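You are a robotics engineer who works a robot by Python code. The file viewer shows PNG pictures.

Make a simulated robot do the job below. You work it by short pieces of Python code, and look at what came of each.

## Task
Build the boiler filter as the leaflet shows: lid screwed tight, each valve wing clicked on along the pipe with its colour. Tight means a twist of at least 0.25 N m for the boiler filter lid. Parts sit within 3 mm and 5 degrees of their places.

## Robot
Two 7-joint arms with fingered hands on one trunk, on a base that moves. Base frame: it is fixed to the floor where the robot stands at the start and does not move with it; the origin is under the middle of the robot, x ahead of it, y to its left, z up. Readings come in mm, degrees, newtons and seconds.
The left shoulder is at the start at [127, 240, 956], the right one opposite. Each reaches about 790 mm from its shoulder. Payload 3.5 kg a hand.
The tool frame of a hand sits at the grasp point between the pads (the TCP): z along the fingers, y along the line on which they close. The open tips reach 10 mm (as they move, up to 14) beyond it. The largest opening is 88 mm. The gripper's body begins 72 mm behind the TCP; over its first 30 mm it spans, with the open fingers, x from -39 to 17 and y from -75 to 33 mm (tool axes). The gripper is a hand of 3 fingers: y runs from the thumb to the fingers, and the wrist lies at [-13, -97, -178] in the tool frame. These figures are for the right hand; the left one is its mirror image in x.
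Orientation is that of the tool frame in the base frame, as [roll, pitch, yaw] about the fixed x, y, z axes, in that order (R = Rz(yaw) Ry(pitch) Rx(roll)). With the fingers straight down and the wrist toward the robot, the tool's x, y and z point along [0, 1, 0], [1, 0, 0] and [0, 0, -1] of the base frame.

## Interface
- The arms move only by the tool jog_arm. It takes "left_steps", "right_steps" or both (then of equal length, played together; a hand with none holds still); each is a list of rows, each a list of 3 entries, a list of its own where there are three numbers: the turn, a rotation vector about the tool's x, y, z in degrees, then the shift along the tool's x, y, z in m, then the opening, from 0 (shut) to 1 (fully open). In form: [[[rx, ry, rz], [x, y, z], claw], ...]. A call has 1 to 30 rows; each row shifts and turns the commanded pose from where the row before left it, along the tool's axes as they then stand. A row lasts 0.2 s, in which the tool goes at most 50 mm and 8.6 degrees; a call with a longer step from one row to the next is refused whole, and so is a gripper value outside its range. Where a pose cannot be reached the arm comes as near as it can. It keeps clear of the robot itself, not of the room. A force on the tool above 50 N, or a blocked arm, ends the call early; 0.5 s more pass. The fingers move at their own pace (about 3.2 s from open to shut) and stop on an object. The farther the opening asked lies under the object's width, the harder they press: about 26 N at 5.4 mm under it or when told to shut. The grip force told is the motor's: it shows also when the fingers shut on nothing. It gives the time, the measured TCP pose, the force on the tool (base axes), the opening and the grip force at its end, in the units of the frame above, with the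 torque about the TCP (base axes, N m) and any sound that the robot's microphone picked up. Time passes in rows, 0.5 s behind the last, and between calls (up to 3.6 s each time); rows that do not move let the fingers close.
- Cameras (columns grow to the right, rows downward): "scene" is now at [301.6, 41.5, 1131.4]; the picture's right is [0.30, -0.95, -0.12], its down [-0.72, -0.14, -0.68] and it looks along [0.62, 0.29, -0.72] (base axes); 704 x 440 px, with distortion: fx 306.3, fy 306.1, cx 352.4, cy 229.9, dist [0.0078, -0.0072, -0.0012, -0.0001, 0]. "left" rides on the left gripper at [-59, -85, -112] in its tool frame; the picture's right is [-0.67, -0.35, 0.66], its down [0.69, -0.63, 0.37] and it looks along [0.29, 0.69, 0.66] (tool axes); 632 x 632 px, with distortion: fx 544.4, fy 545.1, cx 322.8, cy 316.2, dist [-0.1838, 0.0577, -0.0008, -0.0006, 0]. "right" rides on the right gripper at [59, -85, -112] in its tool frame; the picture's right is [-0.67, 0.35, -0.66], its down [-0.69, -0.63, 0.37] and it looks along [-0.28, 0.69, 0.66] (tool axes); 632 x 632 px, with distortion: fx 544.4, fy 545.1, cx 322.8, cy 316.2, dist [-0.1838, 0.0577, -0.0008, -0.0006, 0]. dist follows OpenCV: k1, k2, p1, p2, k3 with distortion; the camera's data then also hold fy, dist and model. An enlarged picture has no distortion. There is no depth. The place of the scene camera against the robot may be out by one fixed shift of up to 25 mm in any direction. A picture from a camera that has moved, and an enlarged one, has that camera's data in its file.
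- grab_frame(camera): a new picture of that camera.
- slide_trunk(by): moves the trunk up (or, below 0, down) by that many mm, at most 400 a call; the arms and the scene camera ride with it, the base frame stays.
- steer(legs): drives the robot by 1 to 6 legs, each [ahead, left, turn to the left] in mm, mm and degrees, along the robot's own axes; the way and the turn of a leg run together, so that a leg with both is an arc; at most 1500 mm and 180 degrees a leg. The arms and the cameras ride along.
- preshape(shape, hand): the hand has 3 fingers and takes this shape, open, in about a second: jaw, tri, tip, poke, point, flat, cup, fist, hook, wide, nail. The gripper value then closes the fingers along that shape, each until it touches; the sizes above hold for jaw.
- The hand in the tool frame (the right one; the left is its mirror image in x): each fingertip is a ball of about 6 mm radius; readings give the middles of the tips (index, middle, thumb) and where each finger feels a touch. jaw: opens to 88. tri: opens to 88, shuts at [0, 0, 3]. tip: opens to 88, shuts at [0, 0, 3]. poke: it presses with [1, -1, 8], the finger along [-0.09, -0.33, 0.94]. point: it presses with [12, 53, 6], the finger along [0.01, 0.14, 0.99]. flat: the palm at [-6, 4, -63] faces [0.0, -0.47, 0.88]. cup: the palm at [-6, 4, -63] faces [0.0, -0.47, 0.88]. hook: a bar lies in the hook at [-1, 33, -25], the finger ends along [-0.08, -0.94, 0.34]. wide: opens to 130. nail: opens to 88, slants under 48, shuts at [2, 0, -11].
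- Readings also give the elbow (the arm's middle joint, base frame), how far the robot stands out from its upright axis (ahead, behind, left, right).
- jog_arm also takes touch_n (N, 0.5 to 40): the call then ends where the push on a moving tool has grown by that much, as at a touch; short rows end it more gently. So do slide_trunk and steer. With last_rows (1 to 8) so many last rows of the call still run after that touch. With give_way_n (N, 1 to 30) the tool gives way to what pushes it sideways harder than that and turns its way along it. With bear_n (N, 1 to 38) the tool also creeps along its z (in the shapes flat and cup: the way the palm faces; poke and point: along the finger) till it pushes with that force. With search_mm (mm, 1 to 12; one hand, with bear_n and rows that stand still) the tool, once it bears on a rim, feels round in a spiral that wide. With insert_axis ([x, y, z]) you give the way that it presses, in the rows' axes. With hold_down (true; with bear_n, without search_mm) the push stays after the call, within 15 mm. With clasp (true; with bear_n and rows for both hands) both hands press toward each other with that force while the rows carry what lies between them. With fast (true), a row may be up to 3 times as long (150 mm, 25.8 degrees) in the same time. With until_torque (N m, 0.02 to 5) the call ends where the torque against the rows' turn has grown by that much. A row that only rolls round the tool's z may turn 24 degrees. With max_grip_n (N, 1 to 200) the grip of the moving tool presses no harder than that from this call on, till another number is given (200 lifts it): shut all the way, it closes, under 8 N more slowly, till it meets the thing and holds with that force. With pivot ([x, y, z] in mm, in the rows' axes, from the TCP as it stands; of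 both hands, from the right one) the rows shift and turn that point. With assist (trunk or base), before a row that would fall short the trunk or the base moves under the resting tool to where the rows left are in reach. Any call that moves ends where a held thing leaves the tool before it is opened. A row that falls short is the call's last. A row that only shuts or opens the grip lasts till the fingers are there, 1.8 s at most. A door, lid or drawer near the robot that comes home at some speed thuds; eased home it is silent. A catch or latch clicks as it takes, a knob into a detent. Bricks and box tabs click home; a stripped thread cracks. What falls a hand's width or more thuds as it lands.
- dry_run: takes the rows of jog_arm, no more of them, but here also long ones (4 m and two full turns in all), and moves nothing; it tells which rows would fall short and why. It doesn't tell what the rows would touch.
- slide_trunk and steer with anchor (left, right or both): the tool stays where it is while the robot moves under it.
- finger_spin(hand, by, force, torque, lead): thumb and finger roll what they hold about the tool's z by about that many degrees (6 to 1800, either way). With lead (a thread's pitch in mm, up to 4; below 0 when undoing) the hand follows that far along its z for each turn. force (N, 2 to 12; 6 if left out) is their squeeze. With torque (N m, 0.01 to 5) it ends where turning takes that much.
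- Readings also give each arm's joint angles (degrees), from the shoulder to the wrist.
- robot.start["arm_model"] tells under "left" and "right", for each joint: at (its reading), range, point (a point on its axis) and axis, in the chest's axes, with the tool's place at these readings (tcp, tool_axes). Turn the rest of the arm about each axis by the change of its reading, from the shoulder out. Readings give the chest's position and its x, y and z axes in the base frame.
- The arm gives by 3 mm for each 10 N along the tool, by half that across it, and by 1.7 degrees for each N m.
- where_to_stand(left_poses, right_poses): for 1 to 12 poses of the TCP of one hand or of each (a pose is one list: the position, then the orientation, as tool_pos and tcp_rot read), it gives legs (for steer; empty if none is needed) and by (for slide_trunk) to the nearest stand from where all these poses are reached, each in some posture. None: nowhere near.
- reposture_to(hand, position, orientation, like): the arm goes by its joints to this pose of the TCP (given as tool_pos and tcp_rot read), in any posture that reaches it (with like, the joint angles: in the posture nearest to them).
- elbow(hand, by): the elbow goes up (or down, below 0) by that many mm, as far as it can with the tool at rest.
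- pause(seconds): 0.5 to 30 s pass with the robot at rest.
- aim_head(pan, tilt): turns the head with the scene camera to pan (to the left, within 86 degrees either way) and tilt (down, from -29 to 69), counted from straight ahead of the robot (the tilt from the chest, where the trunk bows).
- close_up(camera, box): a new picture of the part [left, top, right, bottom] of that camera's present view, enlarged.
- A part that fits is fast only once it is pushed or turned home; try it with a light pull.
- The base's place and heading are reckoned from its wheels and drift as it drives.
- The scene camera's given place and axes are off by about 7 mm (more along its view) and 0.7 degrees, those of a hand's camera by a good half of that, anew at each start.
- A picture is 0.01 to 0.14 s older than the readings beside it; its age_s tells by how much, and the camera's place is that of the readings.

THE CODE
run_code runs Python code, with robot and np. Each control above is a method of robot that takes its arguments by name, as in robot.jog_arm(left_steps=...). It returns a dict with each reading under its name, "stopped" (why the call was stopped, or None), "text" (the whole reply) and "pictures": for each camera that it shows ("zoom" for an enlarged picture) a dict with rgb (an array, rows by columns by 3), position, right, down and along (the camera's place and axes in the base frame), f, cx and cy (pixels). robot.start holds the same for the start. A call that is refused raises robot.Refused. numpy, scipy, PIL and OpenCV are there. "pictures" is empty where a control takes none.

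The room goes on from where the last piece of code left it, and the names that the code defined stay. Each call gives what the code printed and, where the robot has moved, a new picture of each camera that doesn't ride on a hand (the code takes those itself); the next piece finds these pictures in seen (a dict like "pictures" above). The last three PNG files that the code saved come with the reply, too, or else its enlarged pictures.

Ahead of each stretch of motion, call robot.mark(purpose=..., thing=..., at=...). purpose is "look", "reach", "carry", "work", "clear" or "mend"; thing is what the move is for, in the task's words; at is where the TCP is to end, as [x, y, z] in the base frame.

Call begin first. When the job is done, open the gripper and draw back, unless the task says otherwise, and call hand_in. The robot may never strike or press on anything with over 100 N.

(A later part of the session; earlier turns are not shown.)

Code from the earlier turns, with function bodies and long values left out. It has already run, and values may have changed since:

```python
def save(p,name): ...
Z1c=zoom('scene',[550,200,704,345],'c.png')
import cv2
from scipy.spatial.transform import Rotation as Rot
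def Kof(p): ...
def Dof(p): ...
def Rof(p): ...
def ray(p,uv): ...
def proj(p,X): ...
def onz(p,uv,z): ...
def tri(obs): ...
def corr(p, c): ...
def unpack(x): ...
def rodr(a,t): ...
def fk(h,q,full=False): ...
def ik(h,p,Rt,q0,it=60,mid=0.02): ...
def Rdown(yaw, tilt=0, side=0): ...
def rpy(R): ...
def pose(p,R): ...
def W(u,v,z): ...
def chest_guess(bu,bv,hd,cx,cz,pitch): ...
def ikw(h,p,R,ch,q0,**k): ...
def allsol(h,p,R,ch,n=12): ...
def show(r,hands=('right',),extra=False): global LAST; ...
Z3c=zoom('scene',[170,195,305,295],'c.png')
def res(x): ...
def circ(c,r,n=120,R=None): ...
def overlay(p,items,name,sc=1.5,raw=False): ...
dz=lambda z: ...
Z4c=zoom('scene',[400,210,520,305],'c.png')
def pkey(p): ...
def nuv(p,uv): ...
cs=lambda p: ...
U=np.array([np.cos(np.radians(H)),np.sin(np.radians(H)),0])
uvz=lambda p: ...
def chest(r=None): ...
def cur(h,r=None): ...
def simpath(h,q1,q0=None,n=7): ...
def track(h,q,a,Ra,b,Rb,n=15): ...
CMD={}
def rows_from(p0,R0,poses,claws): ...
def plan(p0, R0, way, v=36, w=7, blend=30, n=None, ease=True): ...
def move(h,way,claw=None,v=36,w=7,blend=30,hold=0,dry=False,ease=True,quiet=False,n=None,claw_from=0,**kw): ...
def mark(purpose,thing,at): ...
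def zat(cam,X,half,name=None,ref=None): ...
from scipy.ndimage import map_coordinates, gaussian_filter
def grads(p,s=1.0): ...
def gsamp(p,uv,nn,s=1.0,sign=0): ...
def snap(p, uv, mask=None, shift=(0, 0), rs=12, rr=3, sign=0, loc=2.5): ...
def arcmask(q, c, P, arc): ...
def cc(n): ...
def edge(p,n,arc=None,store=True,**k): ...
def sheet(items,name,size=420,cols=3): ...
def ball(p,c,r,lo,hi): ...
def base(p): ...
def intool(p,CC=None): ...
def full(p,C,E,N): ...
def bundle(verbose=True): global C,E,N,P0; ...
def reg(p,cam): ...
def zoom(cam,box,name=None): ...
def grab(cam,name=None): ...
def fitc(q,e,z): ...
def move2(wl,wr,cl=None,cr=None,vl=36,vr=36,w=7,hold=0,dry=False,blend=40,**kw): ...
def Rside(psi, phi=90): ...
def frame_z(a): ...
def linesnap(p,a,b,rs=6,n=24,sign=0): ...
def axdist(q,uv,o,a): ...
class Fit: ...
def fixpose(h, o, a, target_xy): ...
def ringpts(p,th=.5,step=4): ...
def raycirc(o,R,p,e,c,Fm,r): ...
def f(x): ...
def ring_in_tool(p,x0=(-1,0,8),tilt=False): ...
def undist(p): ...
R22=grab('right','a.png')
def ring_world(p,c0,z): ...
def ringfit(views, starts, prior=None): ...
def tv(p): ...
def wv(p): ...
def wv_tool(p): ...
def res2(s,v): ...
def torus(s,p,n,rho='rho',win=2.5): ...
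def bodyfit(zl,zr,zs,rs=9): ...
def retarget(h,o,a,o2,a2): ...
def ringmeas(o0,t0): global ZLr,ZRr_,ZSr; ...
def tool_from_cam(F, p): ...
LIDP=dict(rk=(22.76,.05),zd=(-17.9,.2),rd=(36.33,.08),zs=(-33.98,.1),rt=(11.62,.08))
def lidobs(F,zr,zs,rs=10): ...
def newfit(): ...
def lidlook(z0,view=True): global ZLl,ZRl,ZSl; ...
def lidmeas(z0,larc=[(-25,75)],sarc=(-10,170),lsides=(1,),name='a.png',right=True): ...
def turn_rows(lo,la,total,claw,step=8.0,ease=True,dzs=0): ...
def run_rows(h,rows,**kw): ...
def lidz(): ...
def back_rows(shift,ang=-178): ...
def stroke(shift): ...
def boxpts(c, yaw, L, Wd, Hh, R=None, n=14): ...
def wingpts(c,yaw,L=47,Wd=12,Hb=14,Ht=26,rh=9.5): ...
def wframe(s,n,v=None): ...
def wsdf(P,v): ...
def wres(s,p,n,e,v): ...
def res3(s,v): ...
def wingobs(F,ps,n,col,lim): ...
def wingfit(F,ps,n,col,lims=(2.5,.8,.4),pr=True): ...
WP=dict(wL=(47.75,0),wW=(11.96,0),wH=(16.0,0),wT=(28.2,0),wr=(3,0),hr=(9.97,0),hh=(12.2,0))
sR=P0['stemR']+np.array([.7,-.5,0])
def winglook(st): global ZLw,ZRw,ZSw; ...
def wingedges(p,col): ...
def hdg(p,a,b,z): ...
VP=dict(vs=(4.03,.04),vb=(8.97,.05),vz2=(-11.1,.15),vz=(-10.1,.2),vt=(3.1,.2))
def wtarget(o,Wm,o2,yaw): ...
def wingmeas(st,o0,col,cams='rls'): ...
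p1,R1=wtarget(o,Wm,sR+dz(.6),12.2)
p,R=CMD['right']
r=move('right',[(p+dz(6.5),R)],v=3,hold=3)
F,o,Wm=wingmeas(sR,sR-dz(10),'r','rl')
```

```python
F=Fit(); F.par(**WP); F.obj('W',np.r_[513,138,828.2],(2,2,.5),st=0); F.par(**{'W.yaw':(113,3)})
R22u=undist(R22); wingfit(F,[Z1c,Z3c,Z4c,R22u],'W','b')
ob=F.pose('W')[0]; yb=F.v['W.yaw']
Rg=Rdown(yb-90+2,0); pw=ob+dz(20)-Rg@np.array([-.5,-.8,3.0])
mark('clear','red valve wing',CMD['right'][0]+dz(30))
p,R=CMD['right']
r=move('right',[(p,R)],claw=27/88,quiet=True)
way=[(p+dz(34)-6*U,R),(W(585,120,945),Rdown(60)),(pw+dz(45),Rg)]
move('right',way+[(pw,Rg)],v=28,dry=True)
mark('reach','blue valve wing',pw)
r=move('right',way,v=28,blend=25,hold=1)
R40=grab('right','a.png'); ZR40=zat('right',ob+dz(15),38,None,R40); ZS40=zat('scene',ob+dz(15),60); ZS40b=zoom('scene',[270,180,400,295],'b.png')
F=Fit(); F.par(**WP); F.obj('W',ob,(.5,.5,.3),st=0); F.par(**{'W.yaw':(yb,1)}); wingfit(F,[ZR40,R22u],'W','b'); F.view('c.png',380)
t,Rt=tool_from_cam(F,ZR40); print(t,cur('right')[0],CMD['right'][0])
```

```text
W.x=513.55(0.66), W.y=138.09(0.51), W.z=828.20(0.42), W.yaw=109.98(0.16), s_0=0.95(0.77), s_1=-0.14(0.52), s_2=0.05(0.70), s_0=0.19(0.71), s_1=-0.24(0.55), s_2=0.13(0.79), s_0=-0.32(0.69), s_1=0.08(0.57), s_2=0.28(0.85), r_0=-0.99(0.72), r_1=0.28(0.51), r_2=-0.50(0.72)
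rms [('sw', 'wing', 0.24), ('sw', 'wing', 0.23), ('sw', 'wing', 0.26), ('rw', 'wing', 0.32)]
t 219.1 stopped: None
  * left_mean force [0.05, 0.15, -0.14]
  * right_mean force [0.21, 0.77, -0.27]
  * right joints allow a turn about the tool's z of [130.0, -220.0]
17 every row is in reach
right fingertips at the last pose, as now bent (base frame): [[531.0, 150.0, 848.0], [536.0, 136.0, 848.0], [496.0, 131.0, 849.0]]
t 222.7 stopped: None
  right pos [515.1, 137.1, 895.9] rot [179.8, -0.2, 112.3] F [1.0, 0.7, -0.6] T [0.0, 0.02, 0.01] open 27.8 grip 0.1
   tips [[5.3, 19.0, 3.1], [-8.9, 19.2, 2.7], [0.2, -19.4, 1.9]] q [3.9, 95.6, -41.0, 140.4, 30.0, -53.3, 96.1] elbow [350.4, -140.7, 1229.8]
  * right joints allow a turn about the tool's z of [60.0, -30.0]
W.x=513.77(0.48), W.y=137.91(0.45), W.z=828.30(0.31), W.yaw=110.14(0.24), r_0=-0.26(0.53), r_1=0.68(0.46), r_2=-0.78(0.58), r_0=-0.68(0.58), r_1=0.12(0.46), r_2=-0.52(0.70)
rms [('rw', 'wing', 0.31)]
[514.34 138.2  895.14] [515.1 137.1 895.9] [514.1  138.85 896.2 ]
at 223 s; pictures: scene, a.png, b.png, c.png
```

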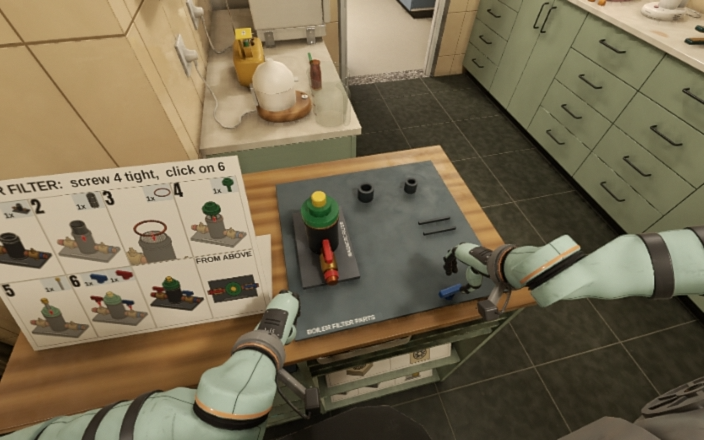

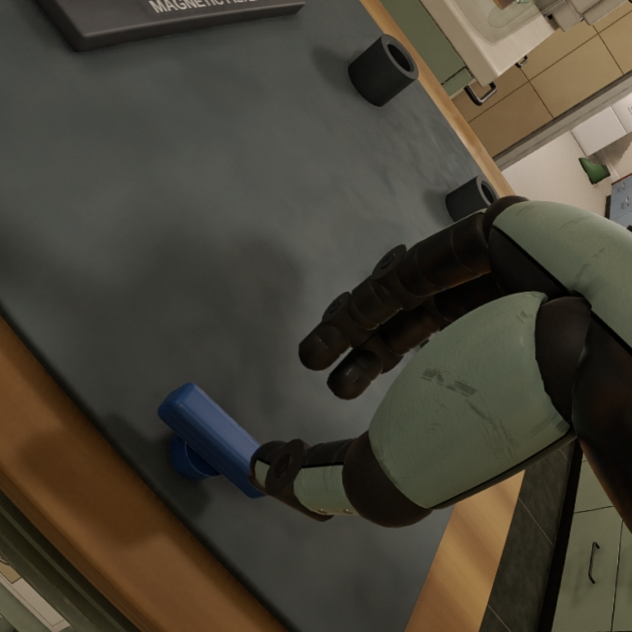

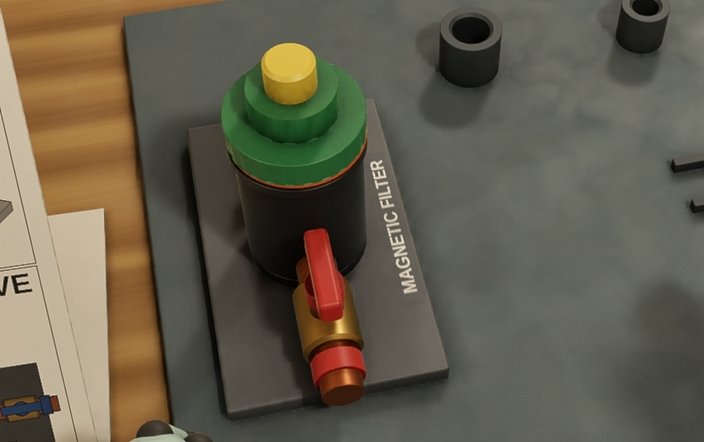

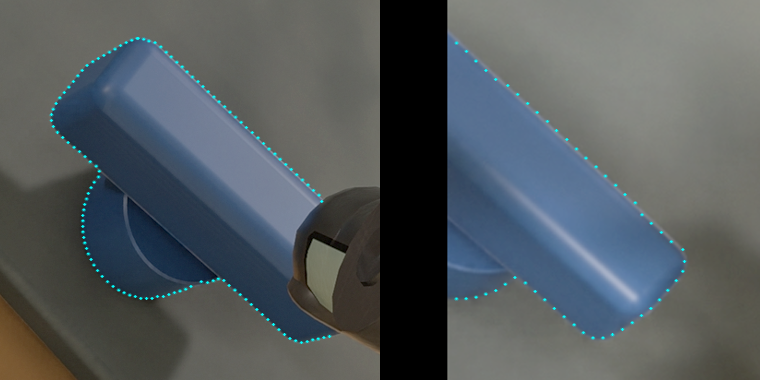

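```python
CMD['right']=(t+dz(.3),CMD['right'][1]); ob=F.pose('W')[0]
pw=ob+dz(20)-Rg@np.array([-.3,-.6,3.0])
r=move('right',[(pw+dz(22),Rg),(pw,Rg)],v=14,blend=6,quiet=True)
if r['stopped'] is None and np.linalg.norm(r['right_force'])<3:
    r=move('right',[(pw,Rg)],claw=0,hold=2,max_grip_n=24)
ZR41=zoom('right',[190,300,420,530],'a.png'); ZS41=zat('scene',ob+dz(15),60,'b.png')
F=Fit(); F.par(**WP); F.obj('W',ob,(1.5,1.5,.5),st=2); F.par(**{'W.yaw':(yb,3)}); wingfit(F,[ZR41,ZS41],'W','b',(3,1.2,.6,.3))
o,Wm=wframe(F,'W'); t,Rt=tool_from_cam(F,ZR41); wo=Rt.T@(o-t); wR=Rt.T@Wm; print('in tool',wo,np.degrees(wR[:,2]),np.degrees(wR[:,0]))
```

```text
t 224.1 stopped: None
  * right joints allow a turn about the tool's z of [70.0, -30.0]
t 225.8 stopped: None
  right pos [515.5, 136.4, 851.4] rot [179.8, 0.0, 112.2] F [-0.3, -0.3, -0.3] T [-0.03, 0.0, -0.01] open 6.7 grip 24.3
   tips [[6.9, 8.8, 3.1], [-7.8, 9.0, 3.2], [-0.3, -10.5, 1.5]] q [2.3, 87.0, -43.9, 134.3, 24.2, -53.3, 93.1] elbow [343.7, -138.8, 1182.5]
  * left_mean force [0.08, 0.11, 0.03]
  * right_mean force [-0.06, 0.03, 0.02]
  * right_touch [[7.8, 3.8, 3.7], [-8.4, 4.8, 2.6], [-0.5, -6.8, 2.6]]
  * right joints allow a turn about the tool's z of [70.0, -30.0]
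W.x=513.15(0.72), W.y=137.36(0.81), W.z=828.27(0.46), W.tx=1.53(0.41), W.ty=0.08(0.38), W.yaw=111.87(0.37), r_0=0.27(0.72), r_1=0.77(0.80), r_2=0.04(0.58), s_0=-0.00(0.72), s_1=-0.41(0.80), s_2=0.09(0.93)
rms []
in tool [ 0.6  -1.59 22.78] [ -0.44   1.57 -57.27] [57.29  0.38 -0.43]
at 226 s; pictures: scene, a.png, b.png
```

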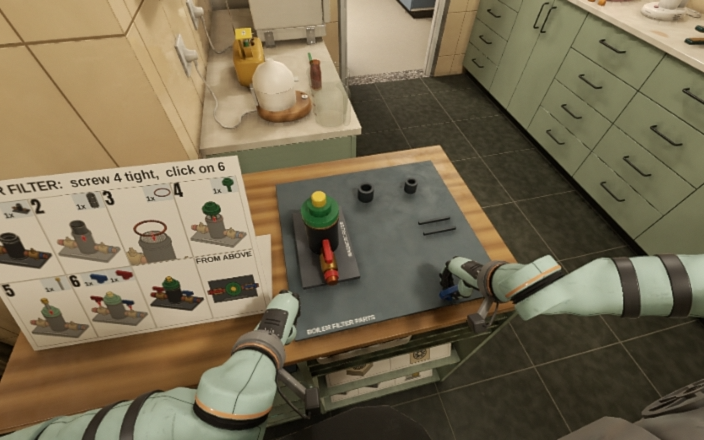

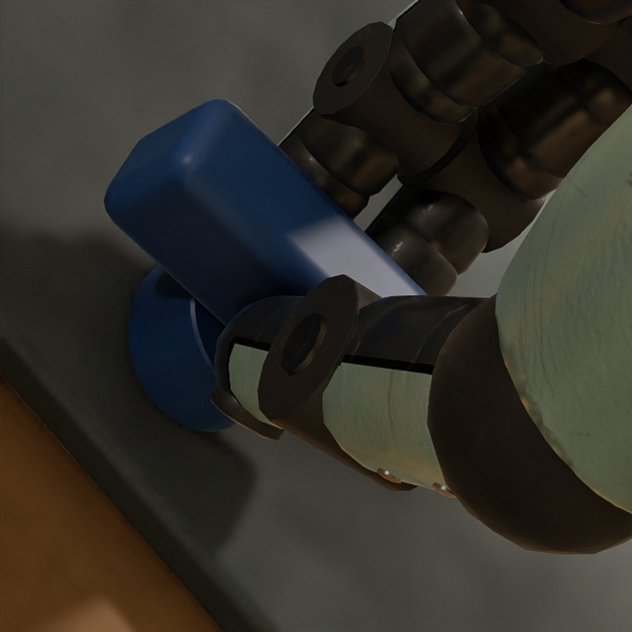

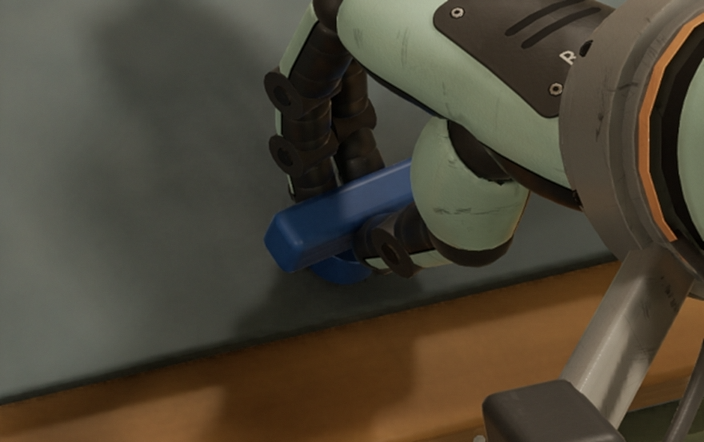

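```python
sB=sR+140.1*np.array([np.cos(np.radians(12.2)),np.sin(np.radians(12.2)),0])
Ri=Rot.from_euler('z',192.2,degrees=True).as_matrix()@wR.T; pb=sB+dz(9)-Ri@wo; print(sB,uvz(pb),rpy(Ri))
mark('carry','blue valve wing',pb-dz(19))
way=[(pw+dz(55)+10*U,Rdown(26)),(W(715,95,950),Rdown(68)),(W(786,165,950),Rdown(96)),(W(785,225,940),Ri),(pb,Ri)]
move('right',way+[(pb-dz(24),Ri)],v=28,dry=True)
r=move('right',way,v=28,blend=35,hold=1)
winglook(sB); R42=grab('right','b.png')
```

```text
[707.6  408.62 896.5 ] [780.12 245.39 928.32] [np.float64(178.43406703779235), np.float64(0.4377592905102534), np.float64(-167.43516974819494)]
19 every row is in reach
right fingertips at the last pose, as now bent (base frame): [[699.0, 416.0, 902.0], [714.0, 420.0, 902.0], [710.0, 400.0, 902.0]]
t 229.8 stopped: None
  right pos [708.4, 409.8, 928.8] rot [178.3, 0.5, -167.6] F [-0.9, 0.1, 0.2] T [0.01, -0.01, -0.02] open 6.5 grip 23.9
   tips [[6.9, 8.8, 3.1], [-8.4, 8.7, 3.2], [1.8, -10.7, 2.0]] q [65.5, 39.2, -55.8, 58.7, 126.6, -76.5, -42.4] elbow [525.9, 118.4, 1139.7]
  * right_touch [[6.4, 4.6, 3.6], [-7.8, 5.0, 2.9], [2.1, -7.0, 1.7]]
  * right joints allow a turn about the tool's z of [160.0, -30.0]
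at 230 s; pictures: scene, a.png, c.png, b.png
```

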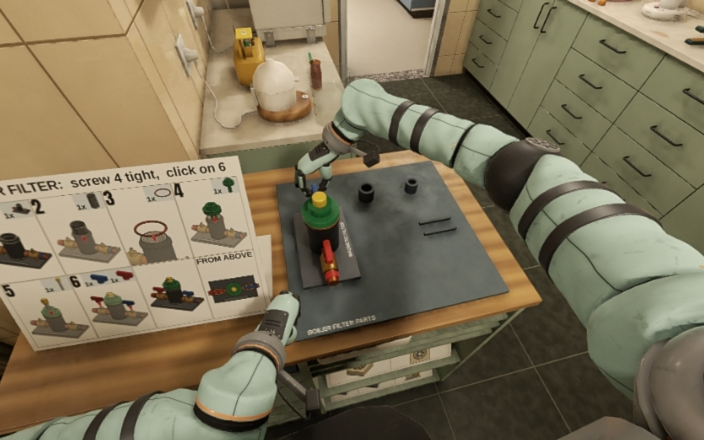

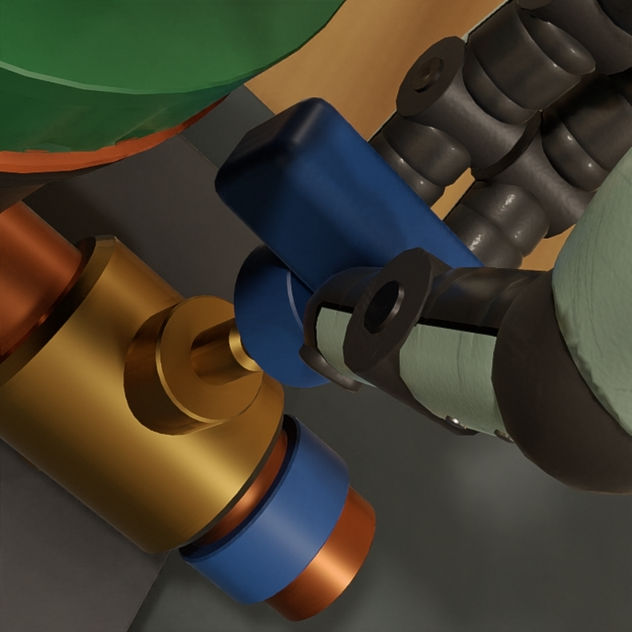

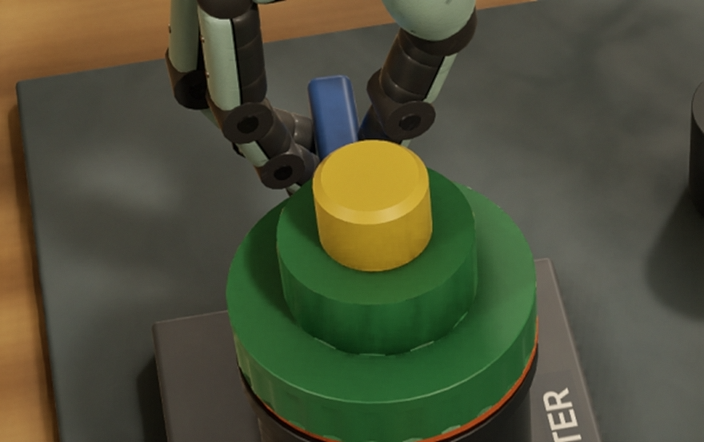

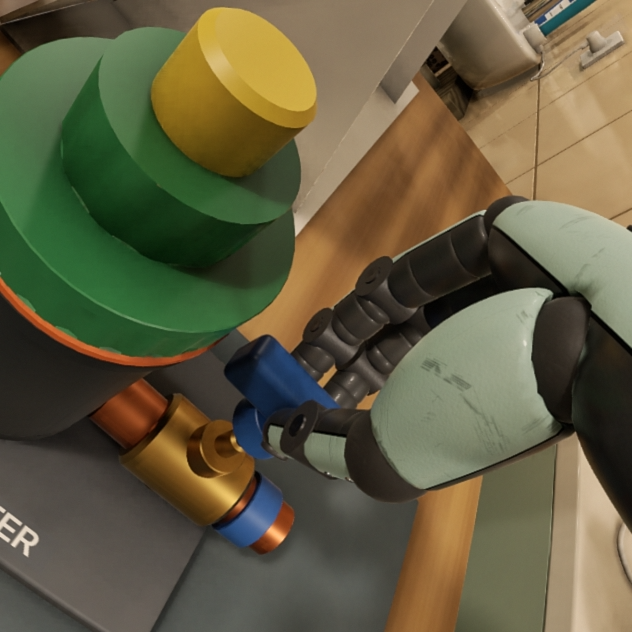

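```python
def bluemeas(o0,boss=True):
    global ZRw,ZSw
    ZRw=zat('right',sB+dz(14),40,'a.png'); ZSw=zat('scene',sB+dz(5),60,'b.png'); Ru=undist(grab('right'))
    F=Fit(); F.par(**WP); F.par(**VP); F.par(**LIDP); F.obj('V',sB,(0,0,0),st=0); F.obj('L',np.r_[(sR+sB)[:2]/2,970.63],(.15,.3,.4),st=0)
    F.obj('W',o0,(2,2,3),st=2); F.par(**{'W.yaw':(12.2,3)})
    F.circle(Ru,'L',0,'rk',(-60,85),rs=14,rr=3); F.circle(ZSw,'L',0,'rk',(-120,120),rs=8,rr=1)
    if boss: F.circle(ZRw,'V','vz2','vb',(-70,70),rs=12,rr=1,sign=-1)
    F.solve(False)
    F.circle(Ru,'L','zs','rd',(-15,60),rs=4,rr=1); F.circle(ZSw,'L','zd','rd',[(-125,-90),(90,125)],rs=3,rr=1)
    wingfit(F,[ZRw,ZSw],'W','b',(3,1.2,.6,.3)); F.view('c.png')
    o,Wm=wframe(F,'W'); t,Rt=tool_from_cam(F,ZRw); print('offset',o-sB,'in tool',Rt.T@(o-t),np.degrees(Rt.T@Wm[:,2]),np.degrees(Rt.T@Wm[:,0]))
    return F,o,Wm
F,o,Wm=bluemeas(sB+dz(9))
```

```text
vs=4.03(0.04), vb=8.98(0.05), vz2=-11.12(0.15), vz=-10.10(0.20), vt=3.10(0.20), rk=22.77(0.04), zd=-17.91(0.16), rd=36.35(0.06), zs=-33.97(0.10), rt=11.62(0.08), L.x=639.03(0.14), L.y=394.09(0.26), L.z=970.95(0.38), W.x=706.18(0.22), W.y=409.52(0.30), W.z=905.90(0.44), W.tx=2.74(0.79), W.ty=-0.67(0.46), W.yaw=11.08(0.50), r_0=-0.56(0.13), r_1=2.03(0.26), r_2=-0.18(0.42), s_0=-0.56(0.65), s_1=0.11(0.25), s_2=-0.78(0.71)
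rms [('rw', 'wing', 0.27), ('sw', 'wing', 0.23)]
offset [-1.42  0.9   9.4 ] in tool [ 1.57 -1.79 22.48] [ -3.01   0.42 -57.21] [-57.2  -1.4   3. ]
at 230 s; pictures: a.png, b.png, c.png
```

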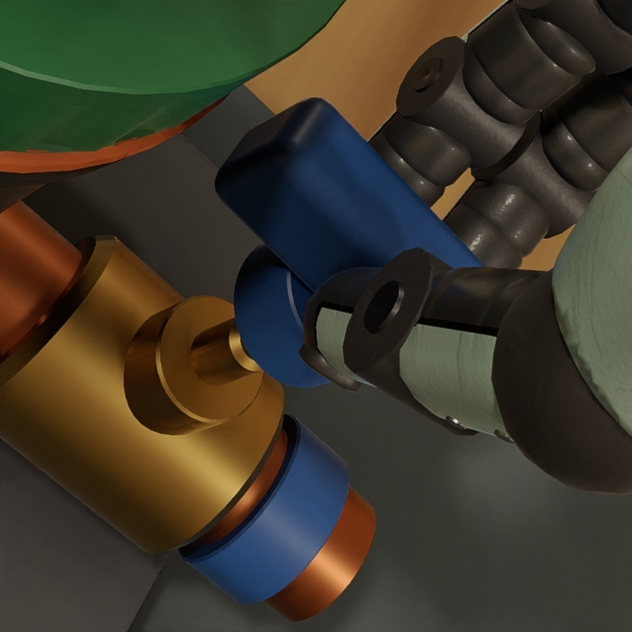

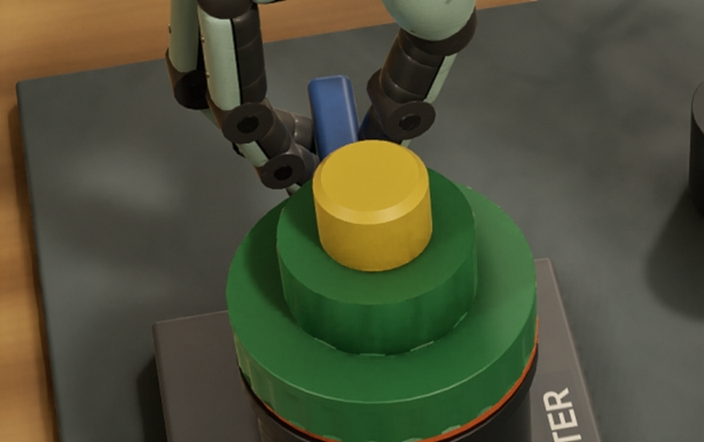

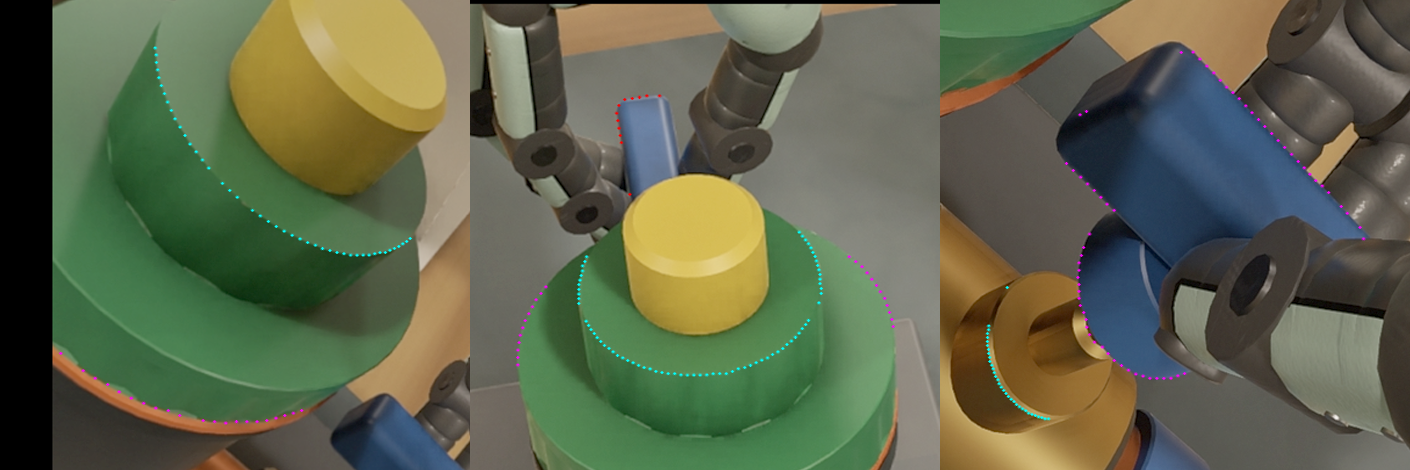

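```python
def wingobs2(F,ps,n,win):
    F.ob=[o for o in F.ob if not(o[0]=='w' and o[2]==n)]
    for p in ps:
        o,Wm=wframe(F,n); cn=F.pj(p,o+np.array([[a,b,c] for a in(-26,26) for b in(-12,12) for c in(-2,30)])@Wm.T); lo_,hi_=cn.min(0),cn.max(0); st=(hi_-lo_).max()/70
        gx,gy=np.meshgrid(np.arange(lo_[0],hi_[0],st),np.arange(lo_[1],hi_[1],st)); D=wres(F,p,n,np.c_[gx.ravel(),gy.ravel()],F.v).reshape(gx.shape)
        m=(cv2.resize(D,None,fx=8,fy=8,interpolation=cv2.INTER_LINEAR)<0).astype(np.uint8); c=max(cv2.findContours(m,cv2.RETR_EXTERNAL,cv2.CHAIN_APPROX_NONE)[0],key=len)[:,0].astype(float)
        c=lo_+((gaussian_filter(c,(3,0),mode='wrap')+.5)/8-.5)*st; t=np.roll(c,-2,0)-np.roll(c,2,0); nn=np.c_[t[:,1],-t[:,0]]; nn/=np.linalg.norm(nn,axis=1)[:,None]; c,nn=c[::7],nn[::7]
        if np.median(wres(F,p,n,c+3*nn,F.v))<0: nn=-nn
        oo=np.arange(-win,win+.01,.1); M=gsamp(p,c[:,None]+oo[None,:,None]*nn[:,None],nn[:,None]); i=M.argmax(1); e=c+oo[i][:,None]*nn
        im=gaussian_filter(p['rgb'].astype(np.float32),(1.2,1.2,0)); ins=np.stack([map_coordinates(im[...,k],(e-5*nn).T[::-1],order=1) for k in range(3)],1)
        ok=(i>0)&(i<len(oo)-1)&(M.max(1)>.25)&(ins[:,2]>=ins[:,0]-2)&(ins[:,2]>=ins[:,1]-2)
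        F.ob.append(['w',p,n,None,'wing',e[ok],None])
def wingfit2(F,ps,n):
    t,Rt=tool_from_cam(F,ps[0]); o=t+Rt@wo; Wm=Rt@wR
    for k,v in zip(('x','y','z','tx','ty','yaw'),list(o)+list(np.degrees(Wm[:2,2]))+[np.degrees(np.arctan2(Wm[1,0],Wm[0,0]))%180]): F.v[n+'.'+k]=float(v)
    for w in (7,4,2.5): wingobs2(F,ps,n,w); F.solve(w<3)
wingfit2(F,[ZRw,ZSw],'W'); F.view('c.png')
o,Wm=wframe(F,'W'); t,Rt=tool_from_cam(F,ZRw); print('offset',o-sB,'in tool',Rt.T@(o-t),np.degrees(Rt.T@Wm[:,2]),np.degrees(Rt.T@Wm[:,0]))
```

```text
vs=4.03(0.04), vb=8.98(0.05), vz2=-11.11(0.15), vz=-10.10(0.20), vt=3.10(0.20), rk=22.77(0.04), zd=-17.99(0.18), rd=36.35(0.06), zs=-33.98(0.10), rt=11.62(0.08), L.x=638.94(0.16), L.y=394.08(0.25), L.z=970.90(0.38), W.x=706.81(0.20), W.y=410.32(0.31), W.z=904.73(0.41), W.tx=-0.73(0.46), W.ty=0.50(0.50), W.yaw=9.41(0.54), r_0=-0.58(0.15), r_1=1.94(0.27), r_2=-0.02(0.43), s_0=-0.48(0.68), s_1=0.09(0.25), s_2=-1.13(0.75)
rms [('rw', 'wing', 0.16), ('sw', 'wing', 0.87)]
offset [-0.78  1.7   8.23] in tool [ 0.75 -1.1  23.84] [  0.12   2.31 -57.25] [-57.22  -3.03  -0.24]
at 230 s; pictures: c.png
```

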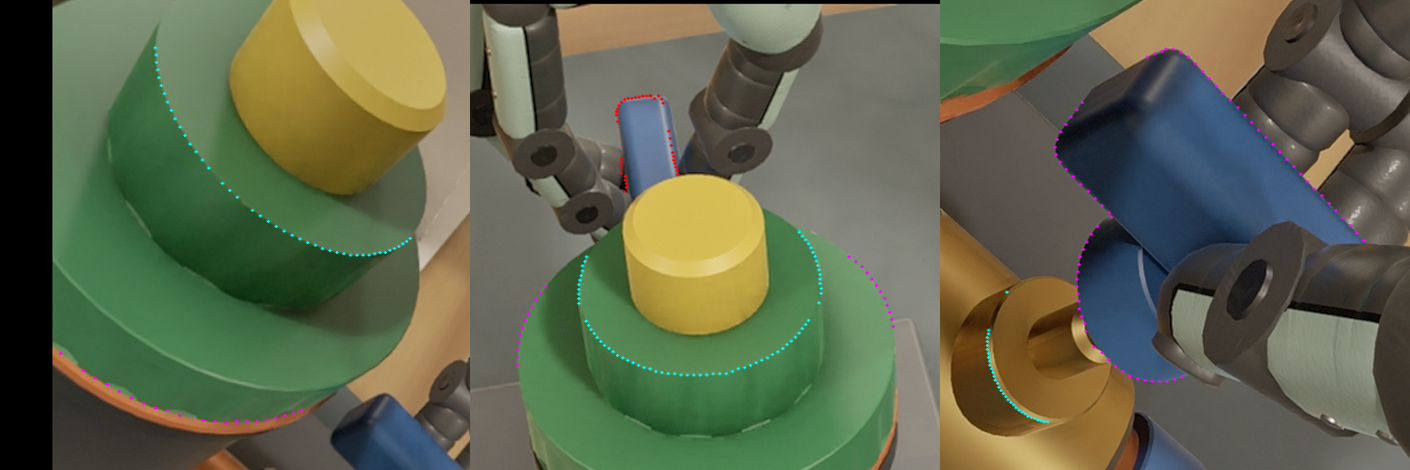

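```python
_w2=wingobs2
def wingobs2(F,ps,n,win):
    _w2(F,ps,n,win)
    for ob in F.ob:
        if ob[0]=='w' and ob[1]['cam']=='s':
            p=ob[1]; im=gaussian_filter(p['rgb'].astype(np.float32),(.7,.7,0)); b=im[...,2]-im[...,0]; e=ob[5]
            mn=np.min([map_coordinates(b,(e+d).T[::-1],order=1) for d in np.array([(2.5,0),(-2.5,0),(0,2.5),(0,-2.5)])],axis=0)
            top=e[:,1]<e[:,1].min()+42
            ob[5]=e[(mn<22)&top]
            m=(cv2.resize(b,None,fx=4,fy=4,interpolation=cv2.INTER_LINEAR)>26).astype(np.uint8); c=(max(cv2.findContours(m,cv2.RETR_EXTERNAL,cv2.CHAIN_APPROX_NONE)[0],key=len)[::16,0]+.5)/4-.5
            c=c[c[:,1]<c[:,1].min()+38]; ob[5]=np.vstack([ob[5],c])
wingfit2(F,[ZRw,ZSw],'W'); sheet([(o[1],[o[5]]) for o in F.ob if o[0]=='w'],'c.png',500,2)
o,Wm=wframe(F,'W'); t,Rt=tool_from_cam(F,ZRw); print('offset',o-sB,'in tool',Rt.T@(o-t),np.degrees(Rt.T@Wm[:,2]),np.degrees(Rt.T@Wm[:,0]))
```

```text
vs=4.03(0.04), vb=8.98(0.05), vz2=-11.11(0.15), vz=-10.10(0.20), vt=3.10(0.20), rk=22.77(0.04), zd=-17.94(0.17), rd=36.36(0.06), zs=-33.98(0.10), rt=11.62(0.08), L.x=638.99(0.15), L.y=394.11(0.26), L.z=970.90(0.38), W.x=706.73(0.21), W.y=410.14(0.32), W.z=904.96(0.43), W.tx=-0.66(0.51), W.ty=0.07(0.47), W.yaw=8.95(0.52), r_0=-0.57(0.14), r_1=1.98(0.26), r_2=-0.09(0.42), s_0=-0.64(0.68), s_1=0.11(0.25), s_2=-0.84(0.74)
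rms [('rw', 'wing', 0.18), ('sw', 'wing', 0.82)]
offset [-0.87  1.52  8.46] in tool [ 0.89 -1.29 23.53] [  0.15   1.87 -57.26] [-57.19  -3.49  -0.27]
at 230 s; pictures: c.png
```

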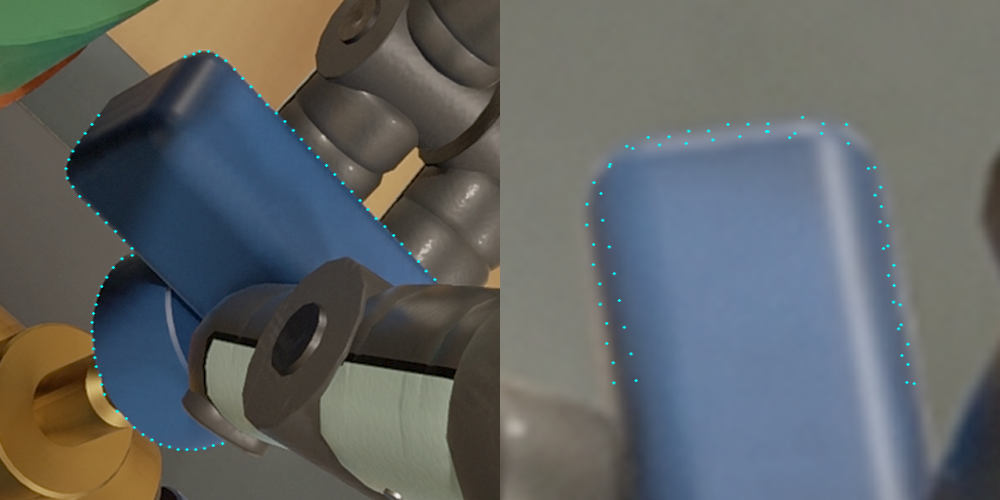

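```python
wo=Rt.T@(o-t); wR=Rt.T@Wm
p1,R1=wtarget(o-np.array([.05,.15,-.2]),Wm,sB+dz(1.6),12.1); print(p1-CMD['right'][0])
r=move('right',[(p1,R1)],v=4,w=2.5)
def bluemeas2(o0,boss=True):
    import io,contextlib
    with contextlib.redirect_stdout(io.StringIO()): F,o,Wm=bluemeas(o0,boss)
    wingfit2(F,[ZRw,ZSw],'W'); F.view('c.png')
    o,Wm=wframe(F,'W'); t,Rt=tool_from_cam(F,ZRw); print('offset',o-sB,'in tool',Rt.T@(o-t),np.degrees(Rt.T@Wm[:,2]),np.degrees(Rt.T@Wm[:,0]))
    return F,o,Wm
F,o,Wm=bluemeas2(sB+dz(1.6))
```

```text
[ 1.2  -1.29 -7.08]
t 230.8 stopped: None
  right pos [709.0, 409.2, 921.3] rot [178.1, -0.3, -164.3] F [-0.2, 0.4, -0.3] T [-0.02, 0.0, 0.0] open 6.5 grip 23.6
   tips [[6.9, 8.8, 3.1], [-8.4, 8.7, 3.2], [1.8, -10.7, 2.0]] q [65.8, 36.8, -55.0, 53.5, 129.2, -80.4, -46.7] elbow [524.8, 133.4, 1133.3]
  * right_touch [[7.4, 5.1, 3.1], [-8.2, 5.1, 3.0], [2.4, -7.1, 1.8]]
  * right joints allow a turn about the tool's z of [160.0, -20.0]
vs=4.03(0.04), vb=8.96(0.05), vz2=-11.12(0.15), vz=-10.10(0.20), vt=3.10(0.20), rk=22.78(0.04), zd=-18.04(0.20), rd=36.35(0.07), zs=-33.98(0.10), rt=11.62(0.08), L.x=638.93(0.16), L.y=394.00(0.27), L.z=971.09(0.41), W.x=707.36(0.21), W.y=409.38(0.34), W.z=897.35(0.45), W.tx=0.11(0.51), W.ty=-0.27(0.49), W.yaw=11.89(0.51), r_0=-0.47(0.14), r_1=1.09(0.30), r_2=-0.51(0.46), s_0=-0.62(0.70), s_1=-0.04(0.27), s_2=-0.88(0.78)
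rms [('rw', 'wing', 0.22), ('sw', 'wing', 0.95)]
offset [-0.24  0.76  0.85] in tool [ 0.93 -1.38 23.35] [  0.28   1.62 -57.27] [-57.17  -3.81  -0.38]
at 231 s; pictures: scene, a.png, b.png, c.png
```

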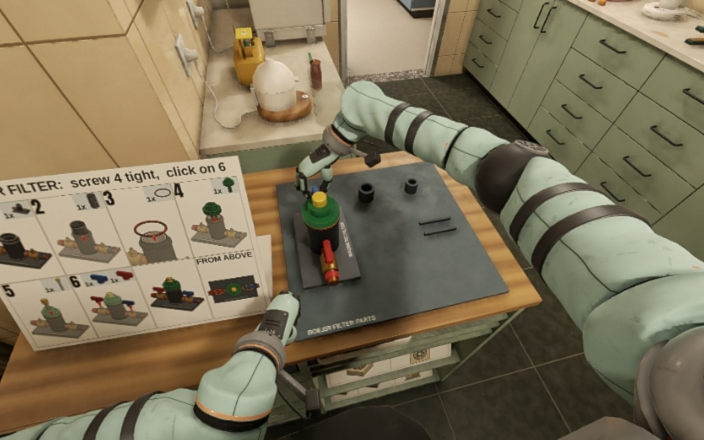

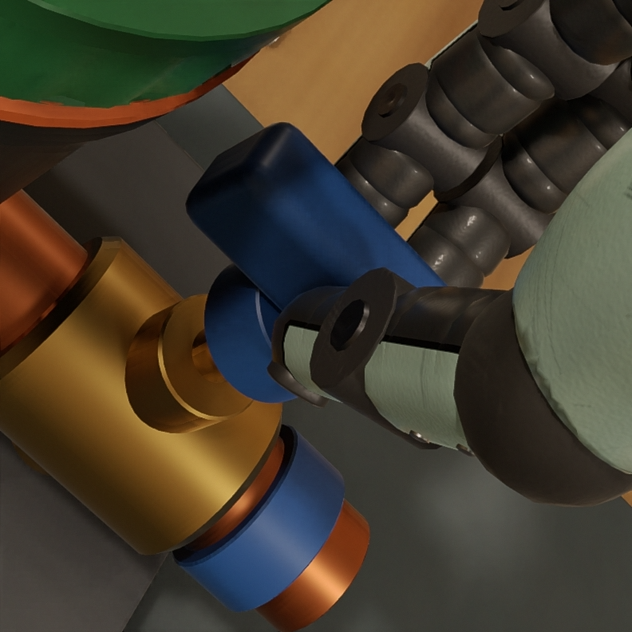

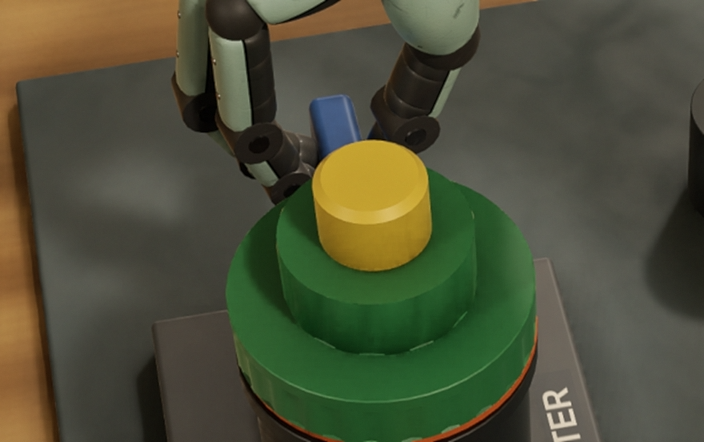

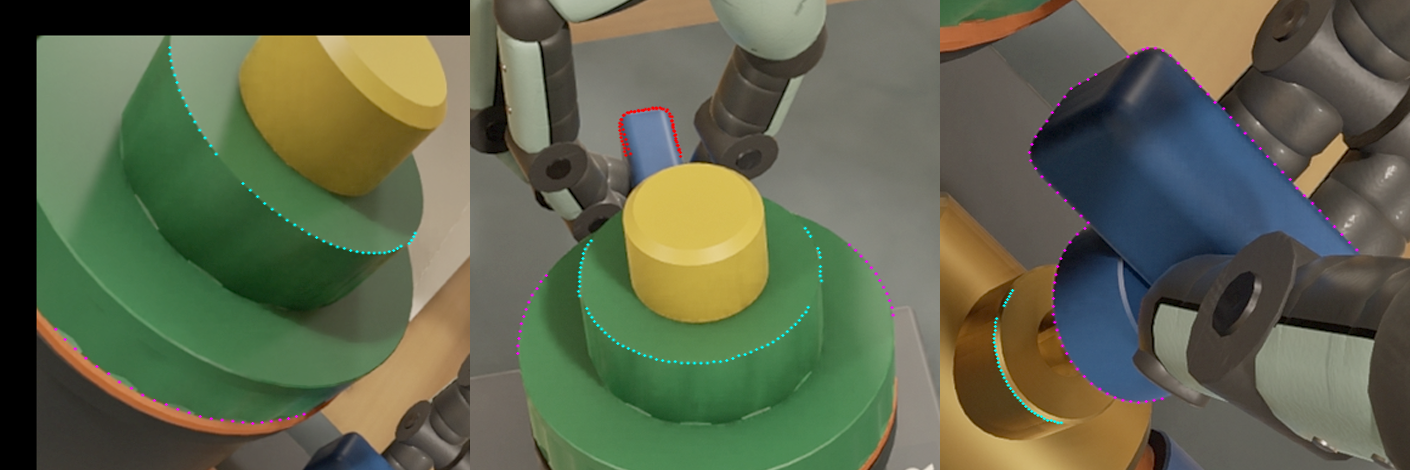

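```python
p,R=CMD['right']; mark('work','blue valve wing (click it on)',p-dz(11.8))
r=move('right',[(p+np.array([.25,-.6,-.8]),R),(p+np.array([.25,-.6,-16.4]),R)],v=1.6,blend=.5,touch_n=14)
wo=np.array([1.2,-1.8,21.8])
F,o,Wm=bluemeas2(sB-dz(10.5),boss=False)
```

```text
t 233.8 stopped: None
  right pos [709.4, 408.4, 909.7] rot [178.0, -0.2, -164.4] F [-1.6, -1.7, 8.4] T [0.02, 0.03, -0.01] open 6.0 grip 24.0
   tips [[3.2, 10.2, 3.3], [-8.7, 4.5, 1.5], [3.8, -9.8, 1.8]] q [65.1, 35.2, -54.7, 50.9, 128.6, -80.1, -48.9] elbow [526.6, 137.6, 1128.0]
  * right_touch [[3.1, 7.1, 2.9], [-8.6, 1.2, 2.6], [3.3, -6.3, 1.7]]
  * right joints allow a turn about the tool's z of [160.0, -20.0]
  * heard snap
Traceback (most recent call last):
  File "code105", line 11, in bluemeas
    wingfit(F,[ZRw,ZSw],'W','b',(3,1.2,.6,.3)); F.view('c.png')
    ~~~~~~~^^^^^^^^^^^^^^^^^^^^^^^^^^^^^^^^^^^
  File "code93", line 42, in wingfit
    for i,l in enumerate(lims): wingobs(F,ps,n,col,l); F.solve(pr and i==len(lims)-1)
                                ~~~~~~~^^^^^^^^^^^^^^
  File "code93", line 40, in wingobs
    F.cam(p); e=wingedges(p,col); d=wres(F,p,n,e,F.v); F.ob.append(['w',p,n,None,'wing',e[np.abs(d)<lim],None])
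                ~~~~~~~~~^^^^^^^
  File "code97", line 14, in wingedges
    p[key]=np.vstack(out); return p[key]
           ~~~~~~~~~^^^^^
ValueError: need at least one array to concatenate
at 234 s; pictures: scene, a.png, b.png
```

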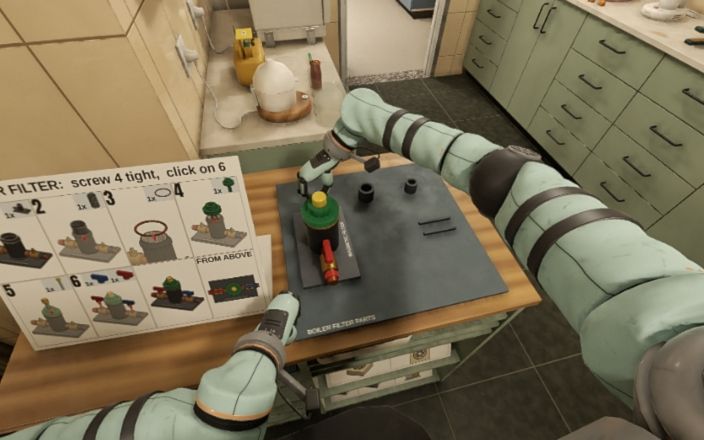

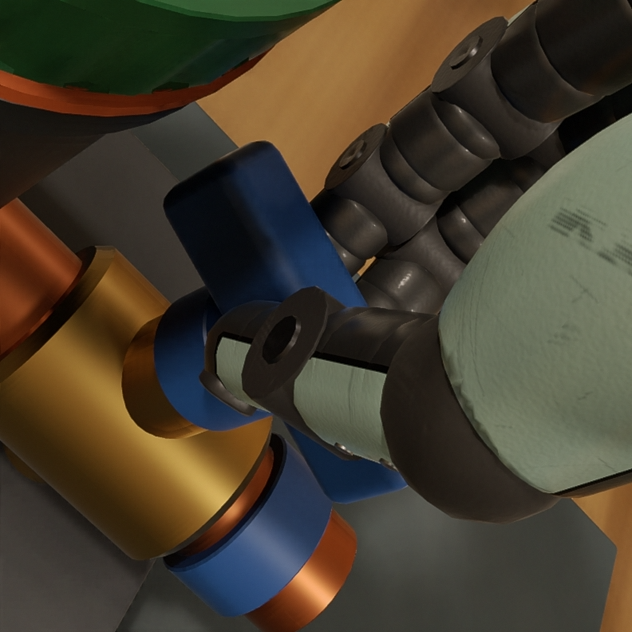

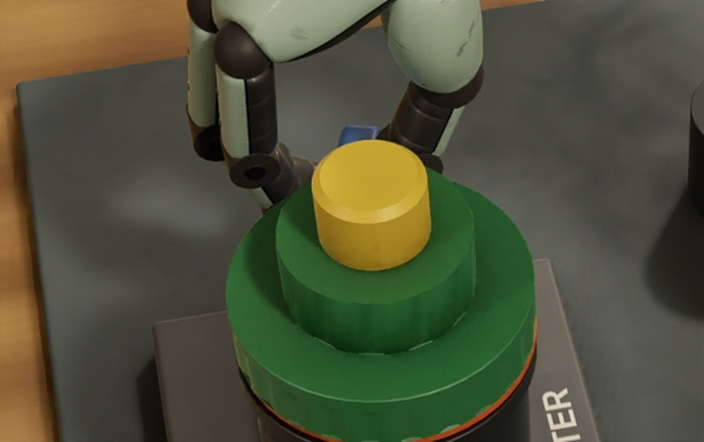

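```python
def bluemeas3(yaw0,z0=-10.9):
    global ZRw,ZSw
    ZRw=zat('right',sB+dz(8),42,'a.png'); ZSw=zat('scene',sB+dz(5),60,'b.png'); Ru=undist(grab('right'))
    F=Fit(); F.par(**WP); F.par(**VP); F.par(**LIDP); F.obj('V',sB,(0,0,0),st=0); F.obj('L',np.r_[638.95,394.05,970.9],(.15,.2,.3),st=0)
    F.obj('W',sB+dz(z0),(.5,.5,2),st=1.5); F.par(**{'W.yaw':(yaw0,10)})
    F.circle(Ru,'L',0,'rk',(-60,85),rs=14,rr=3); F.solve(False); F.circle(Ru,'L','zs','rd',(-15,60),rs=4,rr=1); F.line(ZRw,'V',-14,-17,'vb',rs=5)
    wingfit(F,[ZRw],'W','b',(4,1.5,.6),pr=False)
    for w in (5,2.5): wingobs2(F,[ZRw],'W',w); F.solve(w<3)
    F.view('c.png'); o,Wm=wframe(F,'W'); t,Rt=tool_from_cam(F,ZRw); print('offset',o-sB,'in tool',Rt.T@(o-t),np.degrees(Rt.T@Wm[:,2]),np.degrees(Rt.T@Wm[:,0]))
    return F,o,Wm,t,Rt
F,o,Wm,t,Rt=bluemeas3(-8)
```

```text
vs=4.03(0.04), vb=9.20(0.08), vz2=-11.10(0.15), vz=-10.10(0.20), vt=3.10(0.20), rk=22.77(0.05), zd=-17.90(0.20), rd=36.33(0.07), zs=-33.99(0.10), rt=11.62(0.08), L.x=639.05(0.13), L.y=394.06(0.19), L.z=970.97(0.30), W.x=707.60(0.16), W.y=408.62(0.32), W.z=885.82(0.49), W.tx=-0.06(0.46), W.ty=0.22(0.68), W.yaw=-6.64(0.57), r_0=-0.88(0.10), r_1=1.06(0.27), r_2=-1.25(0.35)
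rms [('rs', 'vb', 0.16), ('rs', 'vb', 0.25)]
offset [  0.    -0.   -10.67] in tool [ 1.19 -1.88 21.93] [  0.15   2.22 -57.25] [-53.01 -21.71  -0.98]
at 234 s; pictures: a.png, b.png, c.png
```

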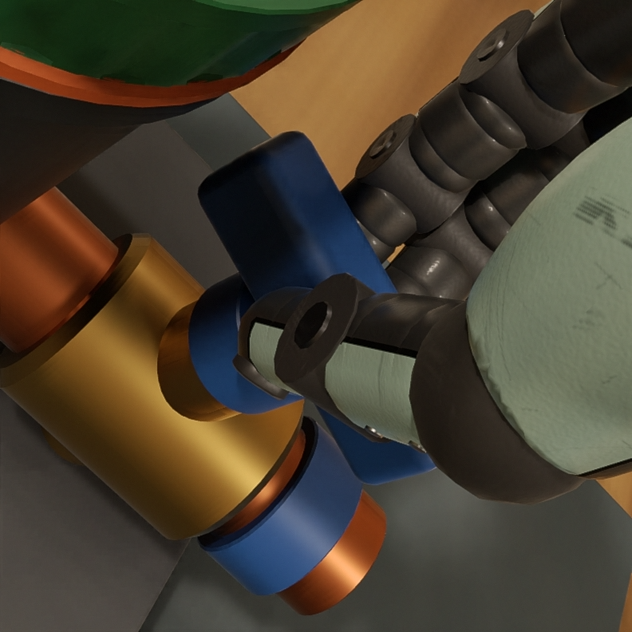

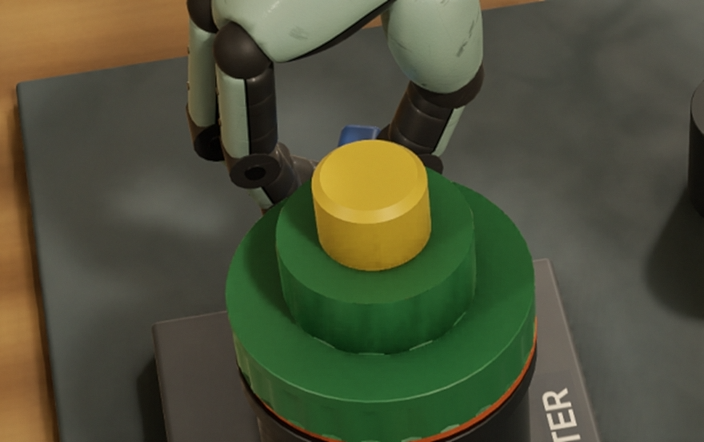

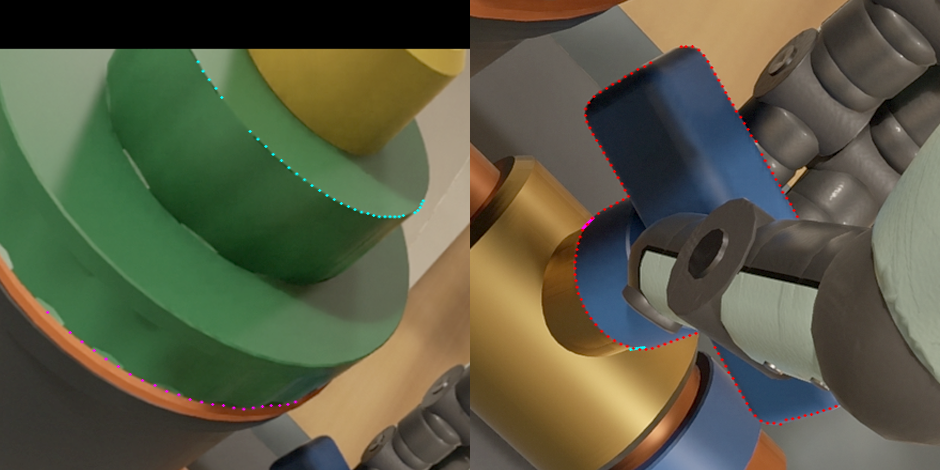

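```python
p,R=CMD['right']; mark('work','blue valve wing (light pull)',p+dz(6.3))
r=move('right',[(p+dz(6.3),R)],v=3,hold=3)
F,o,Wm,t,Rt=bluemeas3(-7)
```

```text
t 235.5 stopped: None
  right pos [709.3, 409.1, 910.8] rot [178.2, -0.2, -164.7] F [-0.9, 1.8, -4.7] T [-0.04, -0.01, -0.27] open 4.7 grip 24.1
   tips [[5.3, 9.6, 2.2], [-9.0, 6.5, 2.9], [3.9, -9.7, 1.5]] q [64.9, 36.0, -54.7, 52.5, 128.2, -79.6, -47.8] elbow [523.8, 128.7, 1127.9]
  * left_mean force [-0.02, 0.23, -0.14]
  * right_mean force [-1.22, 1.39, -4.96]
  * right_touch [[6.9, 8.1, 3.0], [-7.9, 1.9, 3.2], [2.3, -6.7, 1.9]]
  * right joints allow a turn about the tool's z of [160.0, -20.0]
vs=4.03(0.04), vb=9.26(0.08), vz2=-11.10(0.15), vz=-10.10(0.20), vt=3.10(0.20), rk=22.77(0.05), zd=-17.90(0.20), rd=36.34(0.07), zs=-34.00(0.10), rt=11.62(0.08), L.x=638.98(0.12), L.y=394.01(0.20), L.z=971.00(0.32), W.x=707.69(0.18), W.y=409.26(0.39), W.z=884.28(0.57), W.tx=2.99(0.63), W.ty=1.75(0.76), W.yaw=-3.94(0.71), r_0=0.40(0.10), r_1=1.21(0.28), r_2=-1.08(0.36)
rms [('rs', 'vb', 0.22), ('rs', 'vb', 0.25), ('rw', 'wing', 0.24)]
offset [  0.09   0.64 -12.22] in tool [ 1.28 -1.33 24.98] [ -3.15   2.69 -57.15] [-54.02 -18.99   2.08]
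at 236 s; pictures: scene, a.png, b.png, c.png
```

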